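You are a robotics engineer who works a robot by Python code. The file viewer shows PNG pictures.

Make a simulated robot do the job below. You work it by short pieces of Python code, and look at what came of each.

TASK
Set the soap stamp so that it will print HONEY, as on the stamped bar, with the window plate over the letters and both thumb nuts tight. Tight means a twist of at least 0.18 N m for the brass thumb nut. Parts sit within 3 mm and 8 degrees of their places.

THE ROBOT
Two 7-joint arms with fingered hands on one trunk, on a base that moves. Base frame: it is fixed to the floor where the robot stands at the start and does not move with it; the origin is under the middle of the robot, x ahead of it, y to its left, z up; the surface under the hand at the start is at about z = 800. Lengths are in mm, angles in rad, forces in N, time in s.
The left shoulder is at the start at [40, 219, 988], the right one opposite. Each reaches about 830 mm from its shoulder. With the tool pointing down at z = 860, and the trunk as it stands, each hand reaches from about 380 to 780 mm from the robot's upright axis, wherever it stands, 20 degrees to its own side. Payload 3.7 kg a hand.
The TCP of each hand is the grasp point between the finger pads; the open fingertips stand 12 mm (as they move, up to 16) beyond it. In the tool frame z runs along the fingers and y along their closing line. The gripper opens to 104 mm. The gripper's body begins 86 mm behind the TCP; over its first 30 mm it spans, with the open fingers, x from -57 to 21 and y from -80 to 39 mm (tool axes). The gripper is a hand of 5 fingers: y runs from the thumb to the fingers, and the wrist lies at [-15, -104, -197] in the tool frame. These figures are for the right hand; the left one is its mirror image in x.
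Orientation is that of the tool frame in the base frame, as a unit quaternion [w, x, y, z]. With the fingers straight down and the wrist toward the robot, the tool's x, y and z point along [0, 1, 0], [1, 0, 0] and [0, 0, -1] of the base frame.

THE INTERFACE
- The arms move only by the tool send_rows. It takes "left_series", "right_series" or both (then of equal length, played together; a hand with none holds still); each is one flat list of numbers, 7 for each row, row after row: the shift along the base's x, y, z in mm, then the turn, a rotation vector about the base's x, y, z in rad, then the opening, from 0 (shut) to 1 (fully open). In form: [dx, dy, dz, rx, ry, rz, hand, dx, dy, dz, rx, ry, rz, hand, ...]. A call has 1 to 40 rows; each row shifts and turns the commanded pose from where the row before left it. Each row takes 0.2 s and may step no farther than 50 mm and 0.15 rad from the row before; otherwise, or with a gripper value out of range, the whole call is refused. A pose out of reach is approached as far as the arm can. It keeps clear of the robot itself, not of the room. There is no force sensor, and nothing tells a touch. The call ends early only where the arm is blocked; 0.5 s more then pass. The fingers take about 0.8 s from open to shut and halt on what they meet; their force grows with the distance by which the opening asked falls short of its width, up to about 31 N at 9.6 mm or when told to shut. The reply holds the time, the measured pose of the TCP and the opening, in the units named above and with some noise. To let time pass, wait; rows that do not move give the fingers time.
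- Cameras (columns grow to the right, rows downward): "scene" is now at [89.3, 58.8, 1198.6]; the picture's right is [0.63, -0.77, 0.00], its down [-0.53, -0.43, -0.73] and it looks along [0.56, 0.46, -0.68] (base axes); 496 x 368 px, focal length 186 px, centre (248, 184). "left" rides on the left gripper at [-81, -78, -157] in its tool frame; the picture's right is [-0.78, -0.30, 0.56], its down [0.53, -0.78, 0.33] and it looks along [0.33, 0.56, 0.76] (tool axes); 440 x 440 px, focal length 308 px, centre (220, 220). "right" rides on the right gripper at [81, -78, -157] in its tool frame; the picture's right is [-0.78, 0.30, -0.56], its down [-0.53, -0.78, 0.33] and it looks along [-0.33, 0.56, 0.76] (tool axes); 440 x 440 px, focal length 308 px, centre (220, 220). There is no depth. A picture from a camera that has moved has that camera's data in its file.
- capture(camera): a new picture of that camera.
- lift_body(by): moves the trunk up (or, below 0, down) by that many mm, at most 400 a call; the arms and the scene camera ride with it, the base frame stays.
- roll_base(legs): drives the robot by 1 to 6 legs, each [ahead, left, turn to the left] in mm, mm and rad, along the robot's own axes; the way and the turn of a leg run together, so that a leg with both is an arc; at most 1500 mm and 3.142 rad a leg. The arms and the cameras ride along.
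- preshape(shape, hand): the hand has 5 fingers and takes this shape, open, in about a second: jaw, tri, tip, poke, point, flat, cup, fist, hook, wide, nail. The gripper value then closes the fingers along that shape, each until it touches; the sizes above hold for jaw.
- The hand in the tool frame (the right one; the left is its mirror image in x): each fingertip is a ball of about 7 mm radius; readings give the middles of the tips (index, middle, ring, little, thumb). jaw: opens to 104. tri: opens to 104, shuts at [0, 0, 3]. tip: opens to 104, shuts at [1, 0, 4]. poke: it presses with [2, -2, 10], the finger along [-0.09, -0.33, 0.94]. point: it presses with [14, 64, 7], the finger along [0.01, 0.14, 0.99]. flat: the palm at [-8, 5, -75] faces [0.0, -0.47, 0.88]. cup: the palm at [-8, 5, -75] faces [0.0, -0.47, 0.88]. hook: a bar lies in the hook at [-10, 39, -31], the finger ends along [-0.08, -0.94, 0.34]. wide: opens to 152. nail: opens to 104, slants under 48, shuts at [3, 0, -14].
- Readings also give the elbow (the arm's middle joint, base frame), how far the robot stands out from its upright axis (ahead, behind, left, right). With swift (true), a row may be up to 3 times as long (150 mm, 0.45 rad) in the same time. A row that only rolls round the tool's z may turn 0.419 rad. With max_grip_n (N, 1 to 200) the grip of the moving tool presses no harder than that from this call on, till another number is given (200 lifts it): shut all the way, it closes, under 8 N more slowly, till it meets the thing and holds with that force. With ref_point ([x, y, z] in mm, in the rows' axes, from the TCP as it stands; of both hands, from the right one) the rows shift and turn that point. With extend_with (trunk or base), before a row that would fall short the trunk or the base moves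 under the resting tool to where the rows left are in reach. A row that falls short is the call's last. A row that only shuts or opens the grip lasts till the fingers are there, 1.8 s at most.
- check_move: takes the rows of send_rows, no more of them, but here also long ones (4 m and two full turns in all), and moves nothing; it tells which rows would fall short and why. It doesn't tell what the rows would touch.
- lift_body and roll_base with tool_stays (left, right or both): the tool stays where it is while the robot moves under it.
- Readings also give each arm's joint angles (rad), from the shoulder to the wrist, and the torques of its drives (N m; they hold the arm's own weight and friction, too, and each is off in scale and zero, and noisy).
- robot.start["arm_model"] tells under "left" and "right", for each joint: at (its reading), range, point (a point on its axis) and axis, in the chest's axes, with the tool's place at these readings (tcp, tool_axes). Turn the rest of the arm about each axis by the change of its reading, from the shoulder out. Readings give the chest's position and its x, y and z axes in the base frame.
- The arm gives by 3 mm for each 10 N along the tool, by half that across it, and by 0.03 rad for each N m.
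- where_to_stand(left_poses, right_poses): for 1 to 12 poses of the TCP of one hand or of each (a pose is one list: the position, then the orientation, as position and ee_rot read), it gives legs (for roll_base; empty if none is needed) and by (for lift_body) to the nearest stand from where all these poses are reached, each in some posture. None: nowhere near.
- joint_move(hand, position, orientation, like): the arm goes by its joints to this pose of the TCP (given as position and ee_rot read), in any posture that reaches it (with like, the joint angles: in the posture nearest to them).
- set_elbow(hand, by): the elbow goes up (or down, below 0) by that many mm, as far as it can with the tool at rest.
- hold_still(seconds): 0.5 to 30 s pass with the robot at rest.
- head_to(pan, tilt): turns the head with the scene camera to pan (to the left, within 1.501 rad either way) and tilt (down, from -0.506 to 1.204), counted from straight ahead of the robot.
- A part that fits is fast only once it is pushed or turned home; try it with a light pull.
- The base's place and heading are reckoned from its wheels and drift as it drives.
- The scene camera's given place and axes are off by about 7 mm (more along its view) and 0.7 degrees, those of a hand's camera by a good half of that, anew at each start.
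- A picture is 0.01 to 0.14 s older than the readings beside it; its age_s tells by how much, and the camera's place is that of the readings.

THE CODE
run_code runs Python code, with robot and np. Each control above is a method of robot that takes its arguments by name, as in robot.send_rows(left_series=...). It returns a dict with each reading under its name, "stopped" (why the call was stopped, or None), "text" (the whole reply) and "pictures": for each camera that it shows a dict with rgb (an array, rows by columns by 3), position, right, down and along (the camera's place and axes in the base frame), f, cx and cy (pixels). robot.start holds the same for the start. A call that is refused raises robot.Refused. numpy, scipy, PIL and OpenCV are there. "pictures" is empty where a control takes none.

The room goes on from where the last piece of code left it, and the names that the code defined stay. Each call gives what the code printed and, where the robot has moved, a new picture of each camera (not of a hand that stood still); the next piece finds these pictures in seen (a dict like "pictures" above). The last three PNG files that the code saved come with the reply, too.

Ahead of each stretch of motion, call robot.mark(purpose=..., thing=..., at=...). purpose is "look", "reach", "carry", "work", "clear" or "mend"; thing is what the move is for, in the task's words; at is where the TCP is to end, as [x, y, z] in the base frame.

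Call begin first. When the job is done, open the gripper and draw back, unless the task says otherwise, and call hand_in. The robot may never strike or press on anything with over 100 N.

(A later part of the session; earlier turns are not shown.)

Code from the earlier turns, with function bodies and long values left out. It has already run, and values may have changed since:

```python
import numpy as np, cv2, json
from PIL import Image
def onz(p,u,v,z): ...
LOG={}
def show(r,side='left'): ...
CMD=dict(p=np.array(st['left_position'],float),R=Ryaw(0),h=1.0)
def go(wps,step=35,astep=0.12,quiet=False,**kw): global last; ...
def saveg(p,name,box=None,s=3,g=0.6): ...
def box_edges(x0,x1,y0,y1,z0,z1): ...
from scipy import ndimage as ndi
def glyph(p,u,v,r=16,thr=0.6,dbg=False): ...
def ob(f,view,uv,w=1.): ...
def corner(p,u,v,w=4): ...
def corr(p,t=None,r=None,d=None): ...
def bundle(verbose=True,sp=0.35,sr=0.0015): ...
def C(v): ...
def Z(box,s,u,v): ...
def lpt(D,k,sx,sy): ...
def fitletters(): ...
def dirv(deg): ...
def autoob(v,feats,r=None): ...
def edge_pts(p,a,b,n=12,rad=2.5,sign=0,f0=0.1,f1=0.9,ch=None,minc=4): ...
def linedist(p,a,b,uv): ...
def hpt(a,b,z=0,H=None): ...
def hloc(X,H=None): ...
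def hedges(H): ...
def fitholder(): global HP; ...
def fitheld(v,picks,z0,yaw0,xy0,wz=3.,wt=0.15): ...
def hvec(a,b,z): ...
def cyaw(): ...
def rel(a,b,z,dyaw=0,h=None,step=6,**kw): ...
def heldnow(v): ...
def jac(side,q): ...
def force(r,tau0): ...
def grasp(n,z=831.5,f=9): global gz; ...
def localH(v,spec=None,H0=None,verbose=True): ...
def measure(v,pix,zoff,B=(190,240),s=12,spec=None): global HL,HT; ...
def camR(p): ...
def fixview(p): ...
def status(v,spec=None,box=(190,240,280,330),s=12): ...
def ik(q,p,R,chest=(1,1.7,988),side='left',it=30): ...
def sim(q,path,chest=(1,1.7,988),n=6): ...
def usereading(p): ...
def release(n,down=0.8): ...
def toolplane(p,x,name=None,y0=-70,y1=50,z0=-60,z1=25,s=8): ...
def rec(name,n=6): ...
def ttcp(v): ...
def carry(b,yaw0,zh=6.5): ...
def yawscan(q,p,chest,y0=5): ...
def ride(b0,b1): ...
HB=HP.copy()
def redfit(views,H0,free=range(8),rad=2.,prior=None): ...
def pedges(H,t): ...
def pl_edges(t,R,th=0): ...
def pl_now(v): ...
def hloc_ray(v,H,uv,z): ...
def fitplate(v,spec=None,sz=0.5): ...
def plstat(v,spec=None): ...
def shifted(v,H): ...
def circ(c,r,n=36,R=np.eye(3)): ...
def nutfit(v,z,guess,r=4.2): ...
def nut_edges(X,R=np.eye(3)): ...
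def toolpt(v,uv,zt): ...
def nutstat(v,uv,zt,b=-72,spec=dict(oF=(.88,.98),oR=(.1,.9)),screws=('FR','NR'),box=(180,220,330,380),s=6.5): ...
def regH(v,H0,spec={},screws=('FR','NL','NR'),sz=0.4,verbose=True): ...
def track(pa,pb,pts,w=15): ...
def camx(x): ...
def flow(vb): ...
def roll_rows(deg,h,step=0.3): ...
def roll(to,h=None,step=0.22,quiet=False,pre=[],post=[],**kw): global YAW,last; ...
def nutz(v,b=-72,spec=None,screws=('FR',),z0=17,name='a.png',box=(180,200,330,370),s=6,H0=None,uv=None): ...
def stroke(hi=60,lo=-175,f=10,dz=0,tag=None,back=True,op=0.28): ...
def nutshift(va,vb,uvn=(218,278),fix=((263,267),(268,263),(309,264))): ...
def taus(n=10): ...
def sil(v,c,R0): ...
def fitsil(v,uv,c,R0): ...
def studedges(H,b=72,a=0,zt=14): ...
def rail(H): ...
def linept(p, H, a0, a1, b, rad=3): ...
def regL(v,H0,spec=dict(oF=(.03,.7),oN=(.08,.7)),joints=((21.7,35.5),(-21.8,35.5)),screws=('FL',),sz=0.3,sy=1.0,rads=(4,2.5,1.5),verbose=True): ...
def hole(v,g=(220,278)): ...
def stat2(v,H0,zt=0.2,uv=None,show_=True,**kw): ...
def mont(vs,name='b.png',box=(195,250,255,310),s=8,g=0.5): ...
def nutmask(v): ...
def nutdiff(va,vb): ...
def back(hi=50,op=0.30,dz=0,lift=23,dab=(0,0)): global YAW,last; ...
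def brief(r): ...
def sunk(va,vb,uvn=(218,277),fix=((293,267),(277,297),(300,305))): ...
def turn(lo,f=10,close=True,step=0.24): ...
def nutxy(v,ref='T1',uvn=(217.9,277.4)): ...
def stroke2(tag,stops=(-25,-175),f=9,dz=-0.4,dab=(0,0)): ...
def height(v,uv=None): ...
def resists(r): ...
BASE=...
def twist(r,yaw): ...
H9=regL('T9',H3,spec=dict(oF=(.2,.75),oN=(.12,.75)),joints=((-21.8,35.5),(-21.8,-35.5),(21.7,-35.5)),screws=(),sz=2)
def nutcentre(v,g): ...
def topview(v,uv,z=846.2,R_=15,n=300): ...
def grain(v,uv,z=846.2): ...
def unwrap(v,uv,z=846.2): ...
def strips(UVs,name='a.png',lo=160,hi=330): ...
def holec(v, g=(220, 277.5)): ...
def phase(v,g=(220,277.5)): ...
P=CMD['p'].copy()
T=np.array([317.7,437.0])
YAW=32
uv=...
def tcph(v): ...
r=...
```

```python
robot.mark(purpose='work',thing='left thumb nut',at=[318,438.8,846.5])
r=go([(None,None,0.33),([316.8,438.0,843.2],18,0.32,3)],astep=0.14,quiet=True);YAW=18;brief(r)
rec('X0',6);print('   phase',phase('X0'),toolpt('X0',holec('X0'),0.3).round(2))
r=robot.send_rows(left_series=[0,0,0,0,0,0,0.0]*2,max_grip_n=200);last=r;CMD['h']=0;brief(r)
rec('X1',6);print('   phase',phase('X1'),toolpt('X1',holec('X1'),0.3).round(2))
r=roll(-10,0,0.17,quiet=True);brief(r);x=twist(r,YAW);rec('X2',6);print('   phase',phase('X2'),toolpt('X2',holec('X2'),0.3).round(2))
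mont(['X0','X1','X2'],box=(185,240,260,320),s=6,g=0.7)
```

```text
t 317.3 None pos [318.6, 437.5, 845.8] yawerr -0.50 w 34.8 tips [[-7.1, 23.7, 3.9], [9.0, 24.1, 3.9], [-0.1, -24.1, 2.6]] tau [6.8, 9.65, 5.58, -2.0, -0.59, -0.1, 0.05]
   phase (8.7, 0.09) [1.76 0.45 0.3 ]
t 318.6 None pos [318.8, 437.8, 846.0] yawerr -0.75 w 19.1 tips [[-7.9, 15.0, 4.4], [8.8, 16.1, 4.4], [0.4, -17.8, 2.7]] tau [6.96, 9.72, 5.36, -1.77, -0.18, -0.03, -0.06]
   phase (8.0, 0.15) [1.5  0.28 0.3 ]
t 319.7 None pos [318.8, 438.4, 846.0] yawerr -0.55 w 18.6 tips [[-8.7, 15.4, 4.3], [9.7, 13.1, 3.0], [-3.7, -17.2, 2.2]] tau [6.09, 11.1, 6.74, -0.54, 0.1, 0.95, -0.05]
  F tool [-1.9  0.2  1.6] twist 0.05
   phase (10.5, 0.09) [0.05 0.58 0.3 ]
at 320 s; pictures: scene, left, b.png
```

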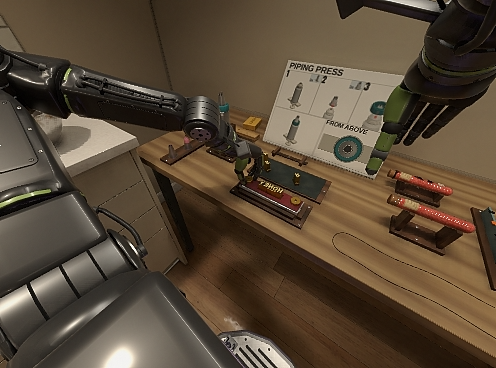

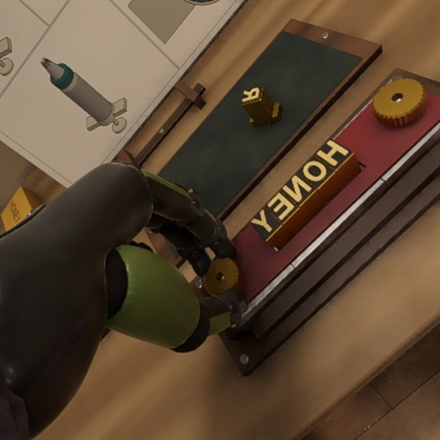

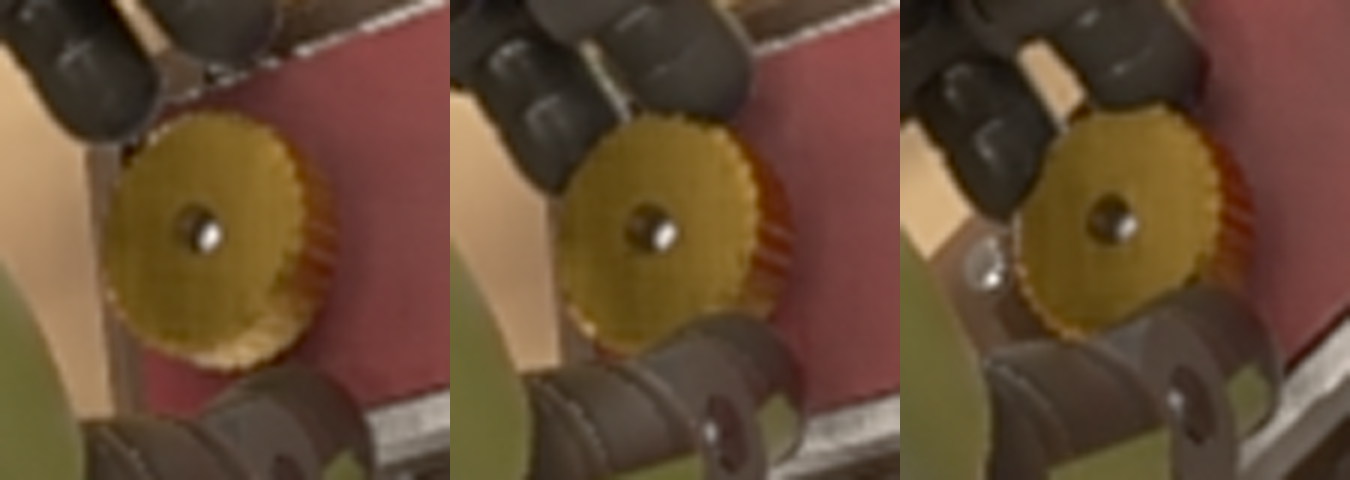

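```python
def sample(n=6,yaw=None):
    global last
    rs=[robot.hold_still(seconds=0.5) for i in range(n)];last=rs[-1]
    for r in rs: print('  ',r['t'],r['left_position'],r['left_gripper_width'],[r['left_fingertips'][i] for i in (0,1,4)],r['left_joint torques'])
    m=dict(rs[-1]);m['left_joint torques']=np.mean([r['left_joint torques'] for r in rs],0);print(' mean',m['left_joint torques'].round(2),'sd',np.std([r['left_joint torques'] for r in rs],0).round(2))
    if yaw is not None: twist(m,yaw)
    return m
mX=sample(5,YAW)
rec('X3',6);print('   phase',phase('X3'),toolpt('X3',holec('X3'),0.3).round(2))
mont(['X2','X3'],box=(185,240,260,320),s=6,g=0.7)
```

```text
320.2 [318.8, 438.7, 845.9] 17.9 [[-8.7, 15.4, 4.3], [7.8, 13.9, 2.9], [-3.7, -17.2, 2.2]] [5.56, 11.8, 6.65, -0.52, 0.04, 1.13, 0.02]
   320.7 [318.6, 438.5, 845.8] 17.2 [[-8.7, 15.4, 4.3], [7.8, 13.9, 2.9], [-2.7, -15.9, 1.9]] [6.54, 10.25, 6.68, -0.35, -0.03, 1.18, 0.01]
   321.2 [318.8, 438.0, 845.4] 15.9 [[-8.7, 15.4, 4.3], [9.9, 13.1, 2.5], [-2.7, -15.9, 1.9]] [5.78, 12.07, 6.98, -1.19, -0.32, 0.79, -0.05]
   321.7 [317.4, 440.8, 845.5] 14.5 [[-10.6, 14.0, 3.9], [7.3, 13.1, 3.2], [-2.7, -15.9, 1.9]] [6.01, 11.7, 7.53, -0.48, -0.06, 1.25, -0.07]
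   322.2 [317.3, 437.3, 845.2] 14.6 [[-11.3, 12.7, 3.9], [12.0, 13.2, 2.8], [-0.9, -16.0, 2.4]] [7.35, 11.07, 6.81, -2.54, -0.68, 0.69, -0.18]
 mean [ 6.25 11.38  6.93 -1.02 -0.21  1.01 -0.05] sd [0.64 0.65 0.32 0.82 0.26 0.22 0.07]
  F tool [-1.3  1.4  1.6] twist 0.05
   phase (8.9, 0.14) [1.41 1.37 0.3 ]
at 322 s; pictures: scene, left, b.png
```

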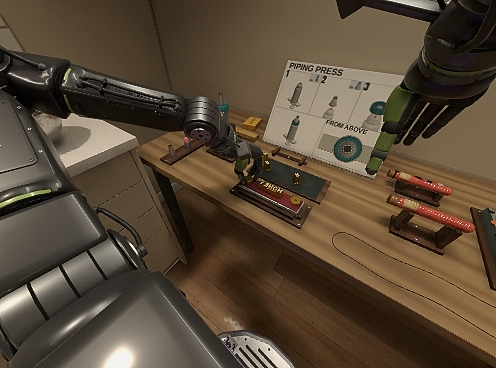

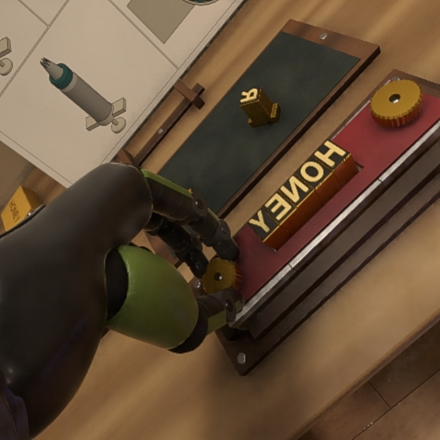

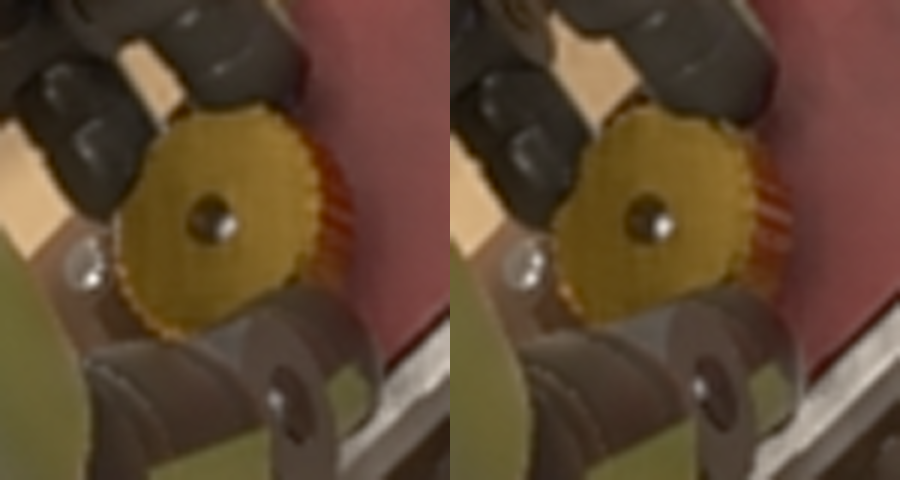

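```python
for k in (4,5,6):
    r=roll(YAW-9,0,0.09,quiet=True);brief(r);x=twist(r,YAW);v='X%d'%k;rec(v,6);print('   phase',phase(v),toolpt(v,holec(v),0.3).round(2))
    if r['left_fingertips'][4][1]>-13 or abs(x[0])>8 or x[3]>0.33: break
mont([k for k in ['X3','X4','X5','X6'] if k in LOG],box=(185,240,260,320),s=5,g=0.7)
```

```text
t 323.0 None pos [317.5, 437.2, 845.3] yawerr 0.04 w 15.7 tips [[-7.5, 14.8, 3.5], [12.0, 13.2, 2.8], [-2.2, -16.9, 2.3]] tau [6.77, 11.9, 7.91, -2.93, -0.84, 0.93, -0.31]
  F tool [3.2 4.5 1.4] twist 0.23
   phase (8.7, 0.06) [1.6 1.4 0.3]
t 323.9 None pos [318.0, 439.2, 846.3] yawerr 0.01 w 14.7 tips [[-11.0, 13.1, 3.6], [12.0, 13.2, 2.8], [-5.3, -14.7, 2.0]] tau [8.04, 11.9, 8.14, -1.5, -0.26, 1.44, -0.25]
  F tool [0.7 4.6 0.8] twist 0.28
   phase (10.9, 0.06) [0.43 1.82 0.3 ]
t 324.9 None pos [315.0, 435.9, 845.3] yawerr -0.64 w 14.7 tips [[-9.1, 5.8, 1.3], [12.1, 16.9, 3.5], [-2.2, -13.0, 2.0]] tau [7.03, 12.82, 7.36, -4.29, -1.53, 0.7, -0.46]
  F tool [8.6 1.1 2.8] twist 0.11
code144:7: RuntimeWarning: invalid value encountered in scalar divide
  u=((xx+.5)*m).sum()/m.sum();w=((yy+.5)*m).sum()/m.sum()
numpy/_core/fromnumeric.py:3860: RuntimeWarning: Mean of empty slice.
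  return _methods._mean(a, axis=axis, dtype=dtype,
numpy/_core/_methods.py:144: RuntimeWarning: invalid value encountered in scalar divide
  ret = ret.dtype.type(ret / rcount)
   phase (nan, nan) [nan nan nan]
at 325 s; pictures: scene, left, b.png
```

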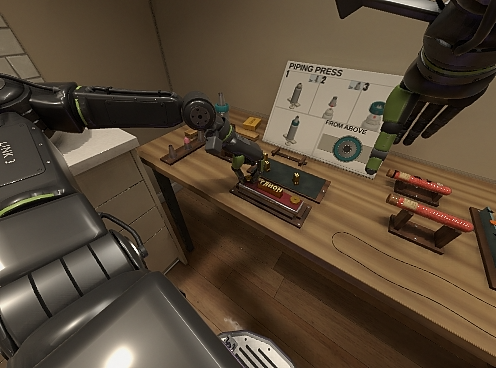

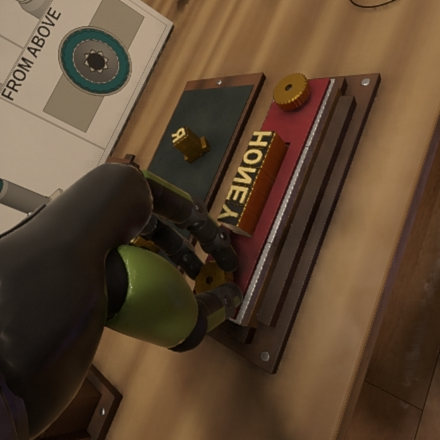

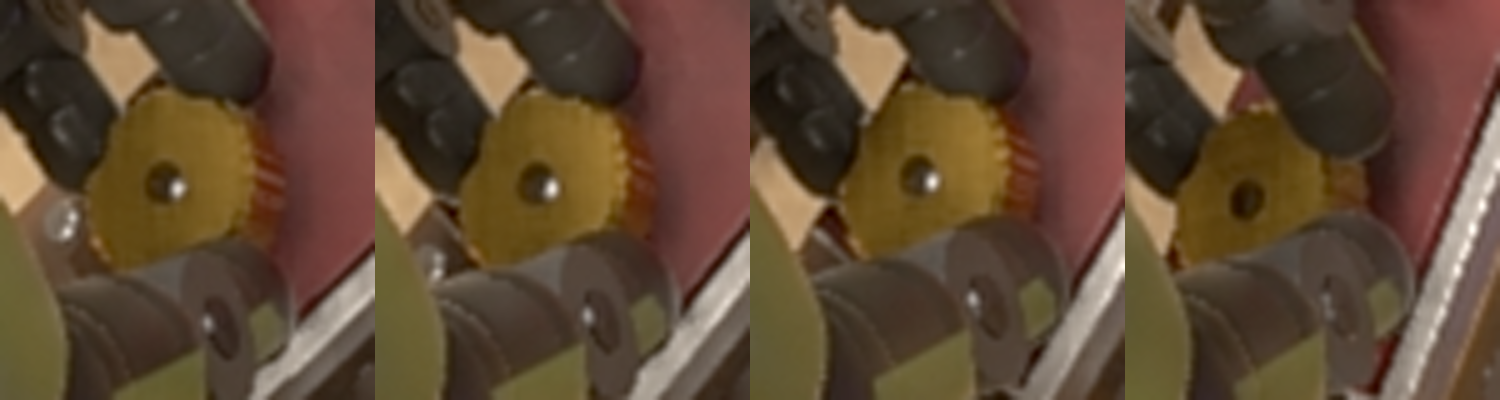

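```python
robot.mark(purpose='clear',thing='left thumb nut',at=[318,438.5,877])
P=CMD['p'].copy()
r=go([([P[0],P[1],P[2]+2],-37,0.25,3),([P[0],P[1],P[2]+11],-36,0.28,9),([P[0],P[1],P[2]+22],-28,0.32,11),([P[0]+1,P[1],875],18,0.34,10)],astep=0.14,quiet=True);YAW=18;brief(r)
rec('Y0',8);print(phase('Y0',(243,288)))
saveg(LOG['Y0'],'a.png',(170,190,440,400),4.2,0.65)
b0=last['robot x, y, heading']
robot.mark(purpose='reach',thing='right thumb nut',at=[332,295.5,877])
r=robot.roll_base(legs=[[14,-140,0]]);last=r
ride(b0,r['robot x, y, heading']);show(r);print(CMD['p'],cyaw())
rec('Y1',10)
saveg(LOG['Y1'],'b.png',(170,220,350,380),6,0.65)
```

```text
t 327.2 None pos [318.5, 438.4, 875.3] yawerr -0.75 w 35.9 tips [[-9.6, 25.4, 4.2], [9.4, 23.6, 4.4], [0.8, -25.6, 3.7]] tau [7.54, 8.76, 5.13, -2.88, -0.44, 0.04, -0.01]
(7.4, 0.17)
t 328.9 stopped None pos [333.5, 297.2, 878.0] yaw 17.2 zax [ 0.007 -0.    -1.   ] w 35.9
 tips [[-9.6, 25.4, 4.2], [9.4, 23.6, 4.4], [24.3, -7.0, -56.4], [35.8, -7.9, -62.1], [0.8, -25.6, 3.7]] 
 q [-0.154, 2.299, 0.211, 2.318, 1.403, -0.897, 1.463] elbow [19.1, 449.4, 1196.8] 
 tau [7.83, 8.38, 4.87, -2.94, -0.68, 0.14, -0.03] chest [-73.3, -1.1, 985.9] base [-72.6, -4.7, -0.006]
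[335.70146535 295.17644688 875.        ] 17.828112661460757
at 329 s; pictures: scene, right, left, a.png, b.png
```

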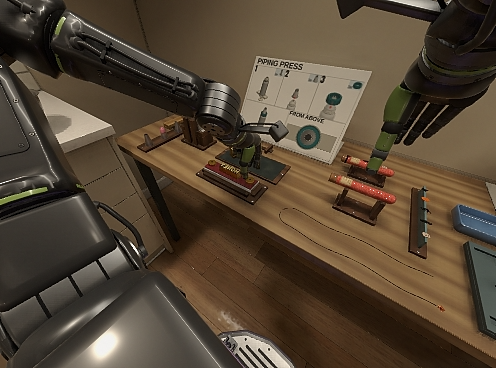

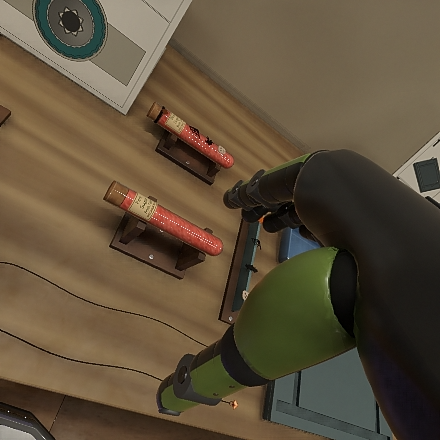

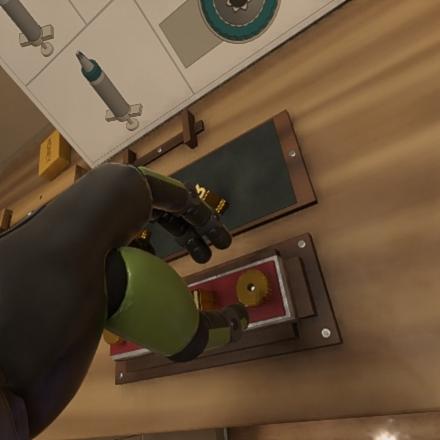

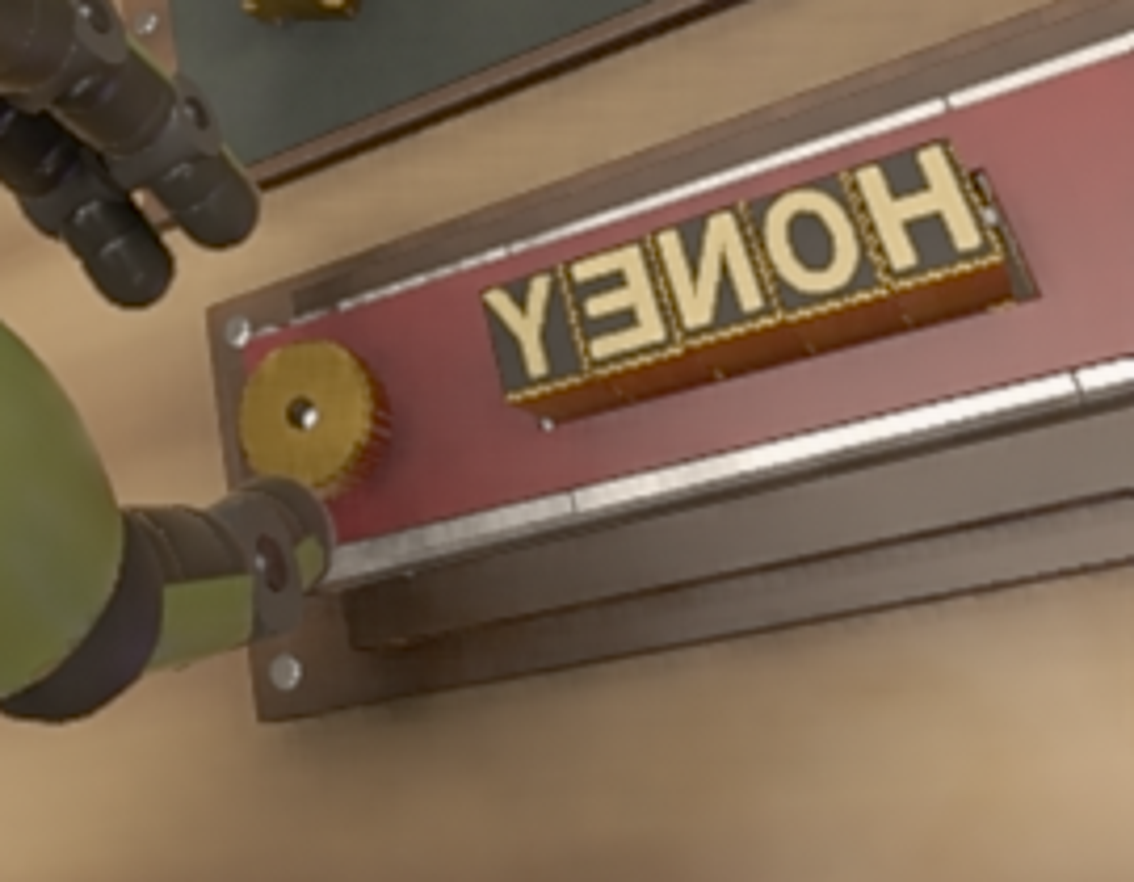

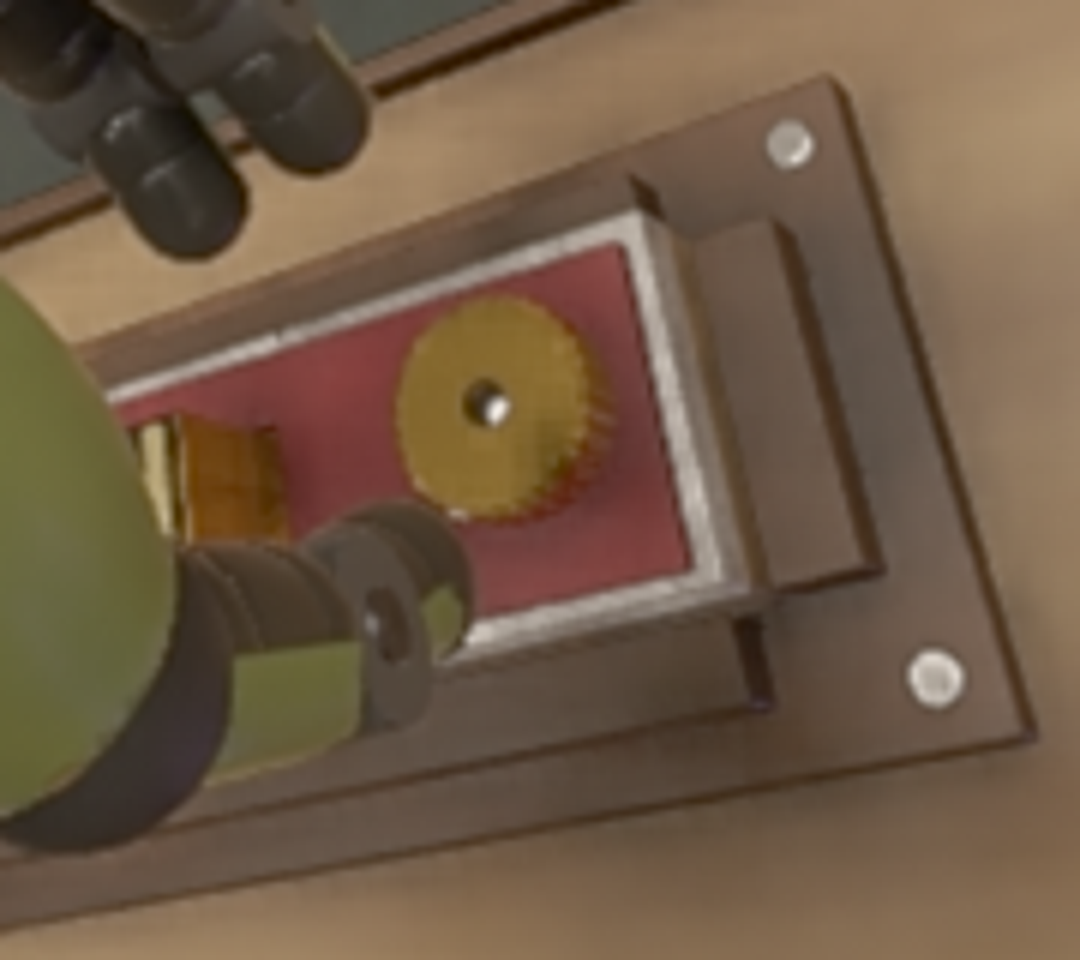

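```python
p=C('Y1');uv=holec('Y1',(250.7,287));X=onz(p,*uv,846.1);print(uv,X.round(2),phase('Y1',(250.7,287)))
H0=HB.copy();H0[:2]+=X[:2]-hpt(0,-72,0,HB)[:2]
HY=regL('Y1',H0,spec=dict(oF=(.62,.98),oR=(.1,.9),oN=(.82,.98)),joints=(),screws=('FR','NR'),sz=1.5)
dv=hloc(LOG['Y1']['tcp'],HY)-[0,-72,0];print('tcp vs stud',dv.round(2))
P=CMD['p']-hvec(dv[0]+0.3,dv[1],0);zt=CMD['p'][2]-(dv[2]-16.4)-0.5;print(P,zt)
```

```text
(np.float64(251.20628263288546), np.float64(287.3545322263118)) [332.28 292.23 846.1 ] (0.4, 0.1)
Y1 holder [325.5  363.77 830.57   5.5 ] edges [-0.  -0.1 -0.1  0.   0.1  0.1 -0.   0.2 -0.1 -0.  -0.   0.  -0.   0.
  0.   0.  -0.1 -0.  -0.  -0.1  0.  -0.1  0.  -0.1  0.   0.3 -0.  -0.
  0.  -0.1] joints [] screws [-0.44  0.21  0.09  0.14]
tcp vs stud [ 1.58  4.97 47.43]
[334.35279849 290.03655964 875.        ] 843.4733936258706
at 329 s; pictures: none, as the robot has not moved
```

```python
robot.mark(purpose='reach',thing='right thumb nut',at=[332.2,292.2,846.8])
R0=CMD['R'].copy()
r=go([([P[0],P[1],860],R0,0.33,8),([P[0],P[1],zt-0.3],R0,0.32,4.5)],quiet=True);YAW=18;brief(r)
rec('Y2',8);print('   phase',phase('Y2'),toolpt('Y2',holec('Y2'),0.5).round(2))
H=regL('Y2',HY,spec=dict(oF=(.85,.98),oR=(.1,.9)),joints=(),screws=('FR','NR'),sz=1.5);print((hloc(LOG['Y2']['tcp'],H)-[0,-72,0]).round(2))
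mont(['X0','Y2'],box=(185,240,260,320),s=6,g=0.7)
```

```text
t 330.4 None pos [332.1, 293.3, 846.0] yawerr -0.75 w 33.8 tips [[-9.7, 24.2, 4.9], [7.8, 22.9, 4.1], [0.1, -24.1, 3.1]] tau [8.13, 8.42, 5.07, -2.39, -0.42, 0.02, 0.05]
   phase (12.5, 0.14) [-0.31 -0.5   0.5 ]
Y2 holder [325.   364.43 830.25   5.49] edges [ 0.2 -0.1 -0.1 -0.1 -0.2 -0.1  0.   0.   0.3  0.   0.1  0.3 -0.1  0.
  0.   0.   0.   0.  -0.1 -0.1 -0.1  0.2 -0.1 -0.1] joints [] screws [-0.4   0.06 -0.17  0.38]
[ 0.27  0.52 15.75]
at 330 s; pictures: scene, left, b.png
```

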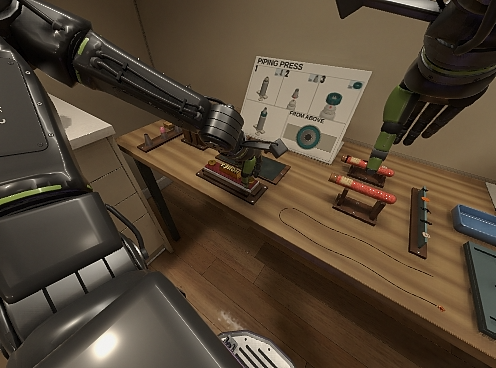

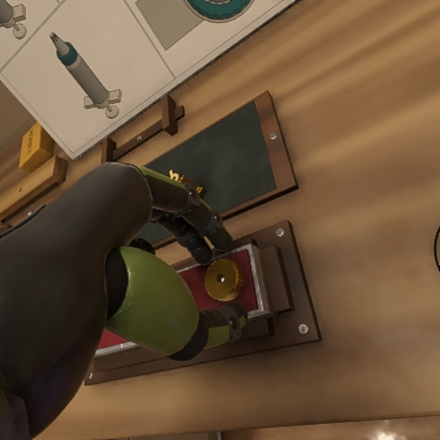

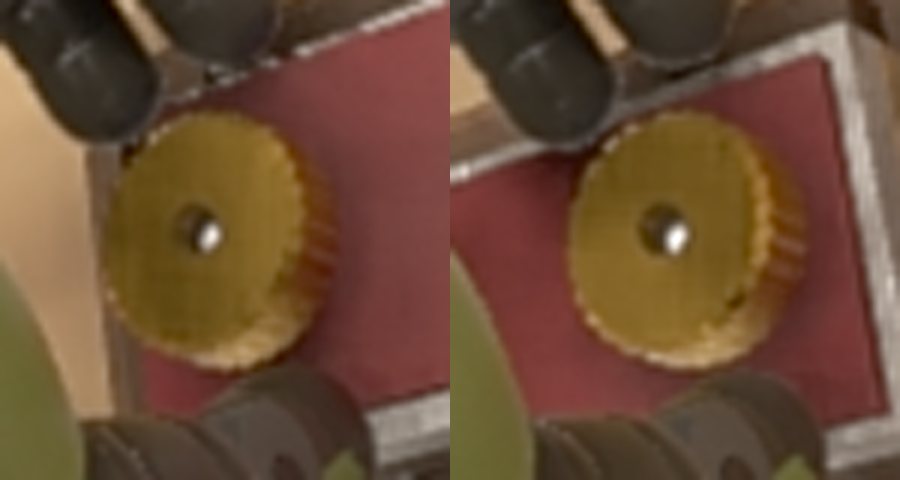

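```python
robot.mark(purpose='work',thing='right thumb nut',at=[332.2,292.8,846])
r=robot.send_rows(left_series=[0,0,0,0,0,0,0.0]*2,max_grip_n=200);last=r;CMD['h']=0;brief(r)
m0=sample(6)
rec('Y3',6);print('   phase',phase('Y3'),toolpt('Y3',holec('Y3'),0.3).round(2))
r=roll(6,0,0.11,quiet=True);brief(r);x=twist(r,YAW);rec('Y4',6);print('   phase',phase('Y4'),toolpt('Y4',holec('Y4'),0.3).round(2))
mont(['Y2','Y3','Y4'],box=(185,240,260,320),s=6,g=0.7)
```

```text
t 332.3 None pos [331.0, 292.4, 846.2] yawerr -0.75 w 19.5 tips [[-9.3, 15.0, 4.1], [9.7, 18.0, 2.8], [0.1, -17.0, 2.8]] tau [8.07, 9.24, 4.77, -3.31, -0.71, -0.28, -0.04]
   332.8 [331.1, 292.5, 846.4] 17.4 [[-10.2, 13.6, 3.7], [9.2, 15.4, 2.9], [0.1, -17.0, 2.8]] [7.16, 9.29, 4.99, -2.92, -0.79, -0.22, -0.04]
   333.3 [331.3, 292.4, 846.4] 16.8 [[-8.7, 14.0, 3.5], [9.2, 15.4, 2.9], [0.1, -17.0, 2.8]] [7.63, 8.24, 4.5, -2.92, -0.7, -0.33, -0.07]
   333.8 [331.1, 292.3, 846.3] 16.1 [[-8.7, 14.0, 3.5], [9.2, 15.4, 2.9], [0.1, -17.0, 2.8]] [7.51, 8.43, 4.7, -2.89, -0.9, -0.4, -0.05]
   334.4 [331.0, 292.1, 846.3] 15.3 [[-8.7, 14.0, 3.5], [10.9, 15.1, 2.5], [-0.8, -16.5, 3.4]] [7.08, 9.18, 4.58, -3.24, -1.08, -0.52, -0.03]
   334.9 [330.8, 292.1, 846.3] 14.3 [[-8.7, 14.0, 3.5], [10.9, 15.1, 2.5], [-0.8, -16.5, 3.4]] [7.17, 8.91, 4.98, -3.5, -1.07, -0.46, -0.07]
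   335.4 [330.9, 292.0, 846.4] 14.3 [[-8.7, 14.0, 3.5], [10.9, 15.1, 2.5], [-0.8, -16.5, 3.4]] [7.58, 8.27, 4.49, -3.28, -1.02, -0.6, -0.11]
 mean [ 7.36  8.72  4.71 -3.12 -0.93 -0.42 -0.06] sd [0.22 0.43 0.21 0.23 0.14 0.12 0.03]
   phase (12.4, 0.11) [0.59 0.83 0.3 ]
t 336.1 None pos [332.7, 293.7, 847.5] yawerr -0.48 w 14.4 tips [[-8.3, 14.5, 4.7], [11.3, 14.5, 2.3], [-4.2, -16.0, 2.9]] tau [7.73, 9.87, 5.64, -3.12, -0.96, 0.28, -0.18]
  F tool [2.4 4.1 1.4] twist 0.09
   phase (0.6, 0.09) [0.08 0.56 0.3 ]
at 336 s; pictures: scene, left, b.png
```

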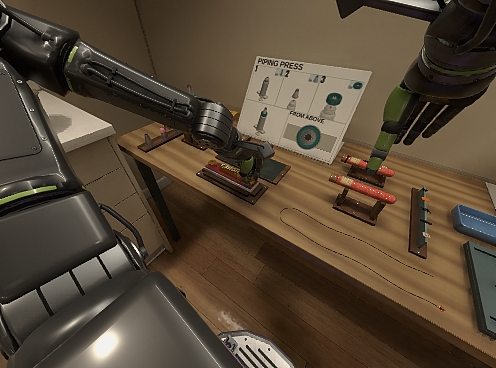

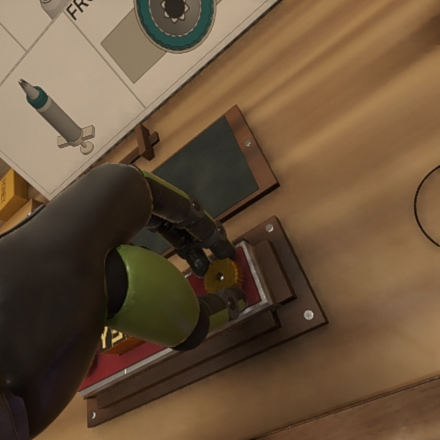

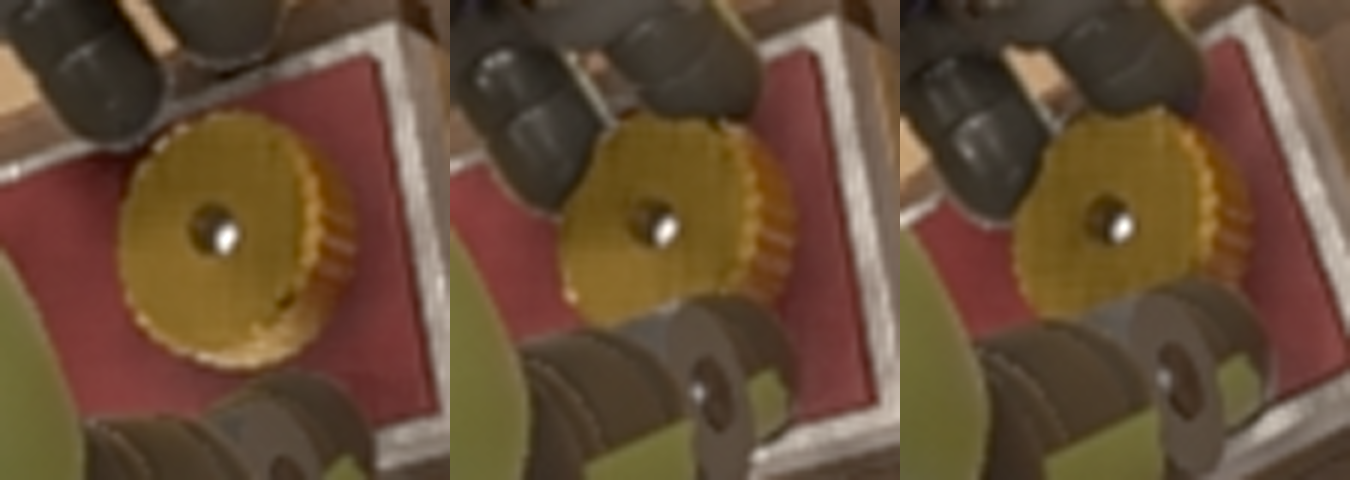

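```python
for k in (5,6,7):
    r=roll(YAW-8,0,0.14,quiet=True);brief(r);x=twist(r,YAW);v='Y%d'%k;rec(v,6)
    try: print('   phase',phase(v),toolpt(v,holec(v),0.3).round(2))
    except Exception as e: print(e)
    if r['left_fingertips'][4][1]>-13.5 or abs(x[0])>7 or x[3]>0.24: break
mont([k for k in ['Y4','Y5','Y6','Y7'] if k in LOG],box=(185,240,260,320),s=5,g=0.7)
```

```text
t 336.7 None pos [333.1, 293.4, 847.6] yawerr -0.43 w 14.3 tips [[-8.3, 14.5, 4.7], [10.6, 13.9, 1.4], [-4.8, -15.8, 2.6]] tau [6.31, 10.16, 5.55, -3.03, -1.06, 0.21, -0.16]
  F tool [2.8 5.5 4.7] twist 0.03
   phase (0.8, 0.08) [0.3  0.27 0.3 ]
t 337.6 None pos [329.4, 290.6, 844.7] yawerr -0.55 w 13.3 tips [[-13.9, 7.5, 2.7], [9.5, 15.8, 3.6], [-3.9, -14.3, 2.8]] tau [8.77, 11.5, 5.75, -4.87, -1.7, 0.0, -0.4]
  F tool [ 8.1  3.  -0.9] twist 0.12
   phase (12.7, 0.13) [2.92 2.01 0.3 ]
at 338 s; pictures: scene, left, b.png
```

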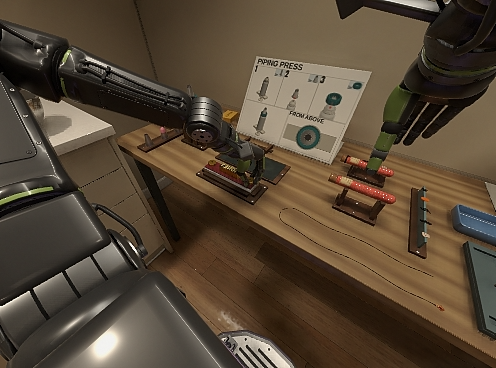

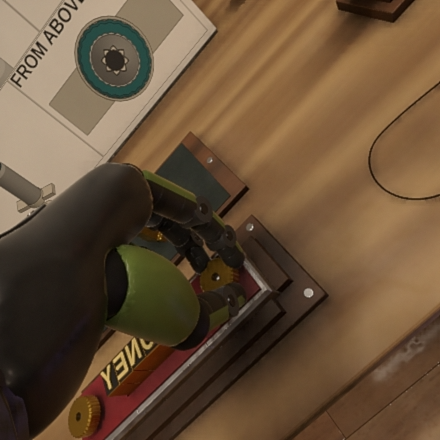

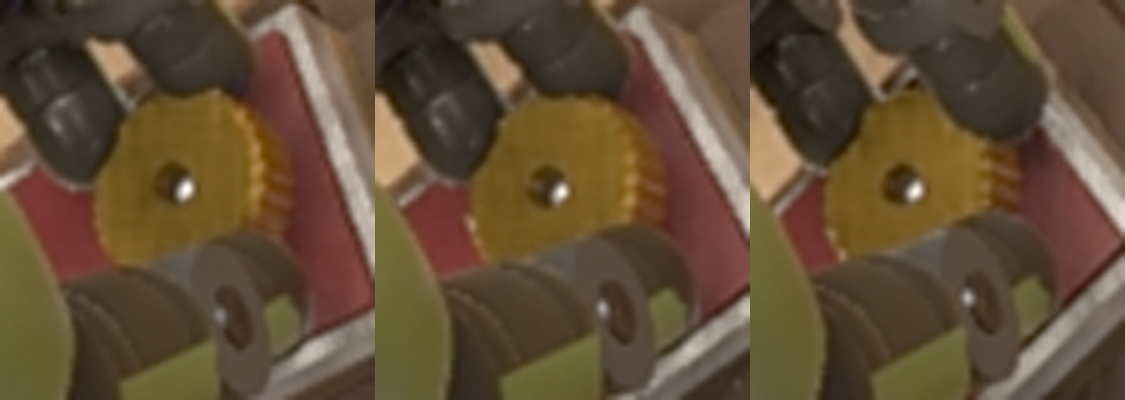

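```python
def rimview(v,uv,z=846.2,n=360,R_=16):
    a=topview(v,uv,z,R_,n);g=a[...,1]-0.5*a[...,2]+8
    h=g/ndi.gaussian_filter(g,16);return np.clip(128+(h-1)*330,0,255).astype(np.uint8)
def rimphase(v,uv):
    p=C(v);X=onz(p,*uv,846.2);th=np.arange(0,360,0.5);t=np.radians(th)
    P=np.array([[X+[r_*np.cos(a),r_*np.sin(a),0] for a in t] for r_ in np.arange(11.2,13.6,0.2)])-p['position']
    u=p['cx']+p['f']*(P@p['right'])/(P@p['along']);w=p['cy']+p['f']*(P@p['down'])/(P@p['along'])
    a=LOG[v]['rgb'];g=ndi.map_coordinates(a[...,1]-0.5*a[...,2],[w-.5,u-.5],order=3).mean(0)
    h=g-ndi.gaussian_filter1d(g,10,mode='wrap');out=[]
    for c in range(0,360,45):
        win=np.clip(1-(np.abs((th-c+180)%360-180)/30)**2,0,None);z=(h*win*np.exp(28j*t)).sum()/win.sum()
        out.append('%4.1f(%.1f)'%(np.degrees(np.angle(z))/28%(360/28),abs(z)))
    return ' '.join(out)
ims=[]
for v in ['W0','W1','W2','W3','Y2','Y3','Y4','Y5','Y6','X3','X4','X5']:
    uv=holec(v);print(v,'%4.0f'%np.degrees(np.arctan2(LOG[v]['R'][1,1],LOG[v]['R'][0,1])),rimphase(v,uv));ims.append(rimview(v,uv))
for v in ['T1','T2','T3','T4','T5','T6','T7']: print(v,'    ',rimphase(v,nutxy(v)))
Image.fromarray(np.vstack([np.hstack(ims[i:i+4]) for i in (0,4,8)])).save('a.png')
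```

```text
W0   31  4.7(0.1)  2.3(0.4)  0.9(0.6)  6.0(0.4)  9.5(0.7)  7.2(0.2)  7.8(1.2)  5.9(0.5)
W1    9 11.6(0.5)  0.3(0.4)  1.7(0.2)  5.3(0.1)  2.2(0.1) 11.9(0.4)  7.8(1.3)  6.5(0.5)
W2    3 12.2(0.4)  5.3(0.4)  7.0(0.2)  9.8(0.1) 11.7(0.1)  9.8(0.7)  6.7(0.9)  5.6(0.4)
W3   -4 12.7(0.4)  4.2(0.3) 11.3(0.6) 11.2(0.1)  7.9(0.2)  7.2(1.4)  8.0(0.9)  8.2(0.2)
Y2   17  3.3(0.1)  6.7(1.0) 12.7(0.2) 12.4(1.1)  3.5(0.2) 11.9(0.4)  0.1(1.3) 10.9(0.3)
Y3   17  7.7(0.0) 10.2(0.2)  0.8(0.5)  2.8(0.6) 12.4(0.1)  1.2(0.5) 12.5(1.3)  8.6(0.2)
Y4    5  3.8(0.3)  3.5(0.4)  1.7(0.5)  8.0(0.2)  7.6(0.2)  0.7(0.6) 12.5(1.2)  9.0(0.5)
Y5   -3  2.8(0.5)  3.2(0.1)  3.9(0.8) 11.0(0.0)  9.5(0.0)  1.3(1.3) 12.5(0.9) 11.6(0.4)
Y6  -10 12.0(1.0)  3.5(0.7)  7.2(0.6) 12.2(0.0)  5.6(0.3) 12.6(1.0) 12.6(0.6)  9.7(0.2)
X3  -10  0.4(1.3)  8.2(0.3) 11.7(0.9) 12.1(0.1)  4.1(0.3)  9.7(0.4)  8.9(0.6)  3.5(0.2)
X4  -19  4.4(1.2)  0.7(0.8)  9.8(0.7) 10.9(0.2)  2.5(0.2)  9.1(0.9)  8.5(0.9)  0.7(0.4)
X5  -28 10.2(0.8)  0.2(0.3) 11.4(0.3)  4.3(0.3)  1.2(0.4)  9.4(1.5)  9.5(0.5) 11.9(0.5)
T1       8.2(0.2) 11.1(0.9) 11.8(0.8)  8.1(0.2)  4.4(0.8)  3.8(0.4)  2.6(0.6) 11.8(0.6)
T2       4.3(0.8)  5.9(0.2)  6.6(1.4) 11.1(0.4) 12.6(1.0) 12.7(1.1) 12.3(0.7)  9.1(0.6)
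T3       5.7(0.4) 10.5(0.7)  4.0(0.8)  4.3(0.7)  3.1(0.8)  2.4(0.7)  1.7(0.7) 10.9(0.5)
T4       2.9(0.2)  3.5(0.8)  3.5(0.5)  5.5(0.3)  0.3(0.8)  1.3(1.0)  1.5(0.1)  6.5(0.5)
T5       1.1(0.4)  1.4(1.3)  1.3(1.0)  5.7(0.2)  7.6(0.7)  8.4(0.7)  8.4(0.6)  3.4(0.5)
T6       1.4(0.5)  2.0(0.5)  4.0(0.8) 12.1(0.3) 10.7(1.0) 11.4(1.1)  9.8(0.6)  5.8(0.5)
T7       1.7(0.4) 12.3(0.6)  3.7(1.1) 11.6(0.4)  9.5(0.9)  0.1(0.1) 11.6(0.3)  5.0(0.4)
at 338 s; pictures: a.png
```

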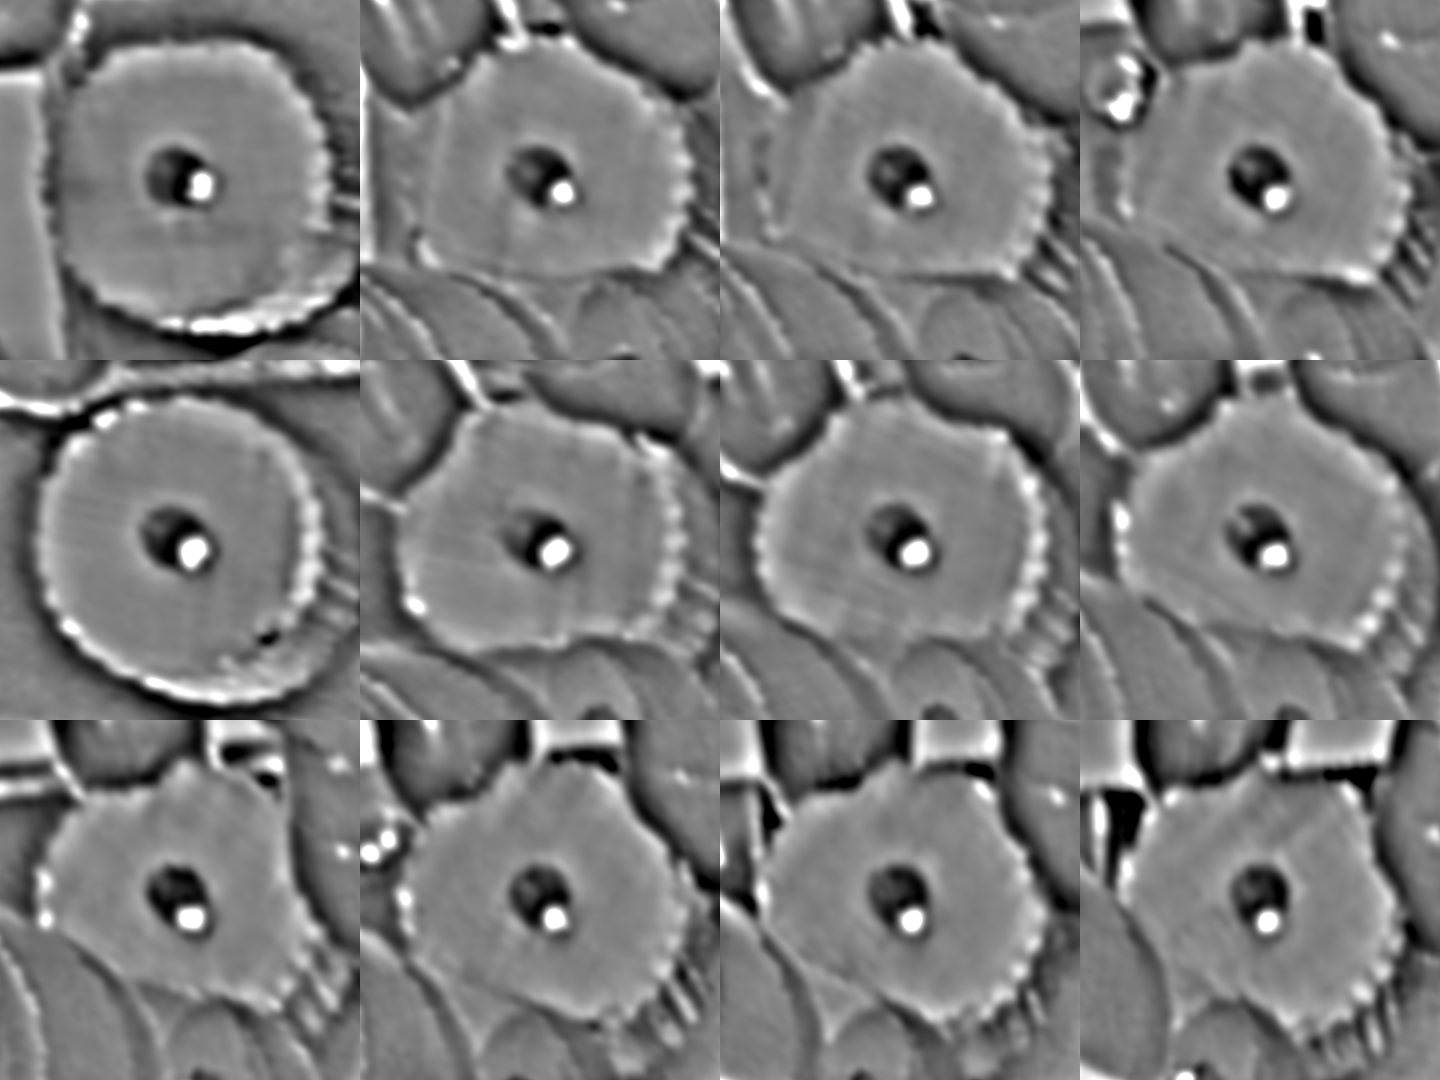

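```python
rs=[robot.hold_still(seconds=0.5) for i in range(5)];last=rs[-1]
for r in rs:
    brief(r);twist(r,YAW)
print(robot.start['text'][1500:4000])
```

```text
t 338.1 None pos [328.9, 288.4, 845.5] yawerr -0.87 w 15.2 tips [[-9.5, 8.0, 1.7], [8.8, 19.0, 3.0], [-0.7, -12.6, 2.1]] tau [7.97, 12.69, 4.72, -8.18, -2.49, -1.55, -0.52]
  F tool [16.5  4.3 -0. ] twist -0.09
t 338.6 None pos [328.9, 288.2, 845.7] yawerr -0.87 w 14.2 tips [[-9.1, 7.0, 2.4], [8.8, 19.0, 3.0], [0.3, -12.6, 1.7]] tau [8.8, 12.45, 4.05, -7.84, -2.62, -1.63, -0.53]
  F tool [16.8  2.5 -1. ] twist -0.10
t 339.1 None pos [328.9, 288.2, 845.8] yawerr -0.87 w 14.2 tips [[-9.1, 7.0, 2.4], [8.8, 19.0, 3.0], [0.3, -12.6, 1.7]] tau [8.58, 12.71, 4.32, -7.82, -2.56, -1.73, -0.51]
  F tool [16.8  2.  -1.5] twist -0.13
t 339.6 None pos [328.9, 287.9, 845.8] yawerr -0.87 w 14.3 tips [[-8.1, 7.7, 2.9], [5.7, 19.1, 3.3], [0.3, -12.6, 1.7]] tau [8.26, 13.11, 4.42, -7.9, -2.76, -1.8, -0.51]
  F tool [17.1  2.4 -1.1] twist -0.13
t 340.1 None pos [328.7, 286.1, 846.6] yawerr -0.87 w 14.3 tips [[-8.1, 7.7, 2.9], [6.3, 17.1, 3.3], [0.3, -12.6, 1.7]] tau [8.32, 13.31, 3.89, -8.15, -2.63, -1.85, -0.59]
  F tool [18.   2.1 -0.9] twist -0.09
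at 340 s; pictures: scene, left
```

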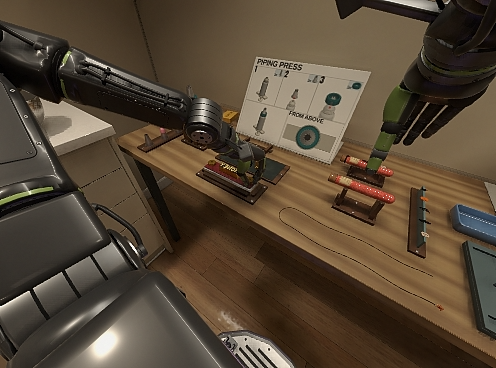

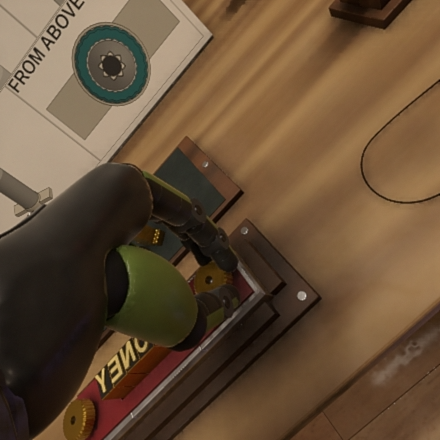

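```python
robot.mark(purpose='mend',thing='right thumb nut',at=[333,286,880])
P=CMD['p'].copy();print(P,cyaw())
r=go([([P[0],P[1],P[2]+2],None,0.27,3),([P[0],P[1],P[2]+12],-8,0.3,10),([P[0]+2,P[1]-6,P[2]+36],6,0.34,12)],astep=0.14,quiet=True);YAW=6;brief(r)
rec('Z0',8)
r=robot.preshape(shape='poke',hand='left');last=r;show(r)
rec('Z1',8)
saveg(LOG['Z1'],'a.png',(150,200,350,380),5.5,0.65)
```

```text
[334.35279849 290.03655964 843.17339363] -10.171887338539246
t 342.0 None pos [333.2, 287.9, 880.8] yawerr 17.10 w 34.9 tips [[-9.3, 23.7, 3.7], [9.0, 24.8, 3.7], [-0.2, -24.2, 3.4]] tau [7.96, 8.01, 5.05, -3.02, -0.52, 0.09, -0.01]
t 343.6 stopped None pos [332.7, 288.3, 880.6] yaw 23.0 zax [ 0.006  0.001 -1.   ] w 0.0
 tips [[-2.2, 5.3, 3.7], [9.2, -3.5, -41.2], [24.0, -7.6, -50.1], [39.2, -9.4, -57.5], [-9.7, 1.4, -38.2]] 
 q [-0.218, 2.33, 0.314, 2.318, 1.422, -0.995, 1.6] elbow [34.5, 442.4, 1201.0] 
 tau [7.71, 8.34, 5.18, -2.99, -0.65, -0.09, -0.03] chest [-71.9, -1.0, 986.5] base [-72.6, -4.8, -0.006]
at 344 s; pictures: scene, left, a.png
```

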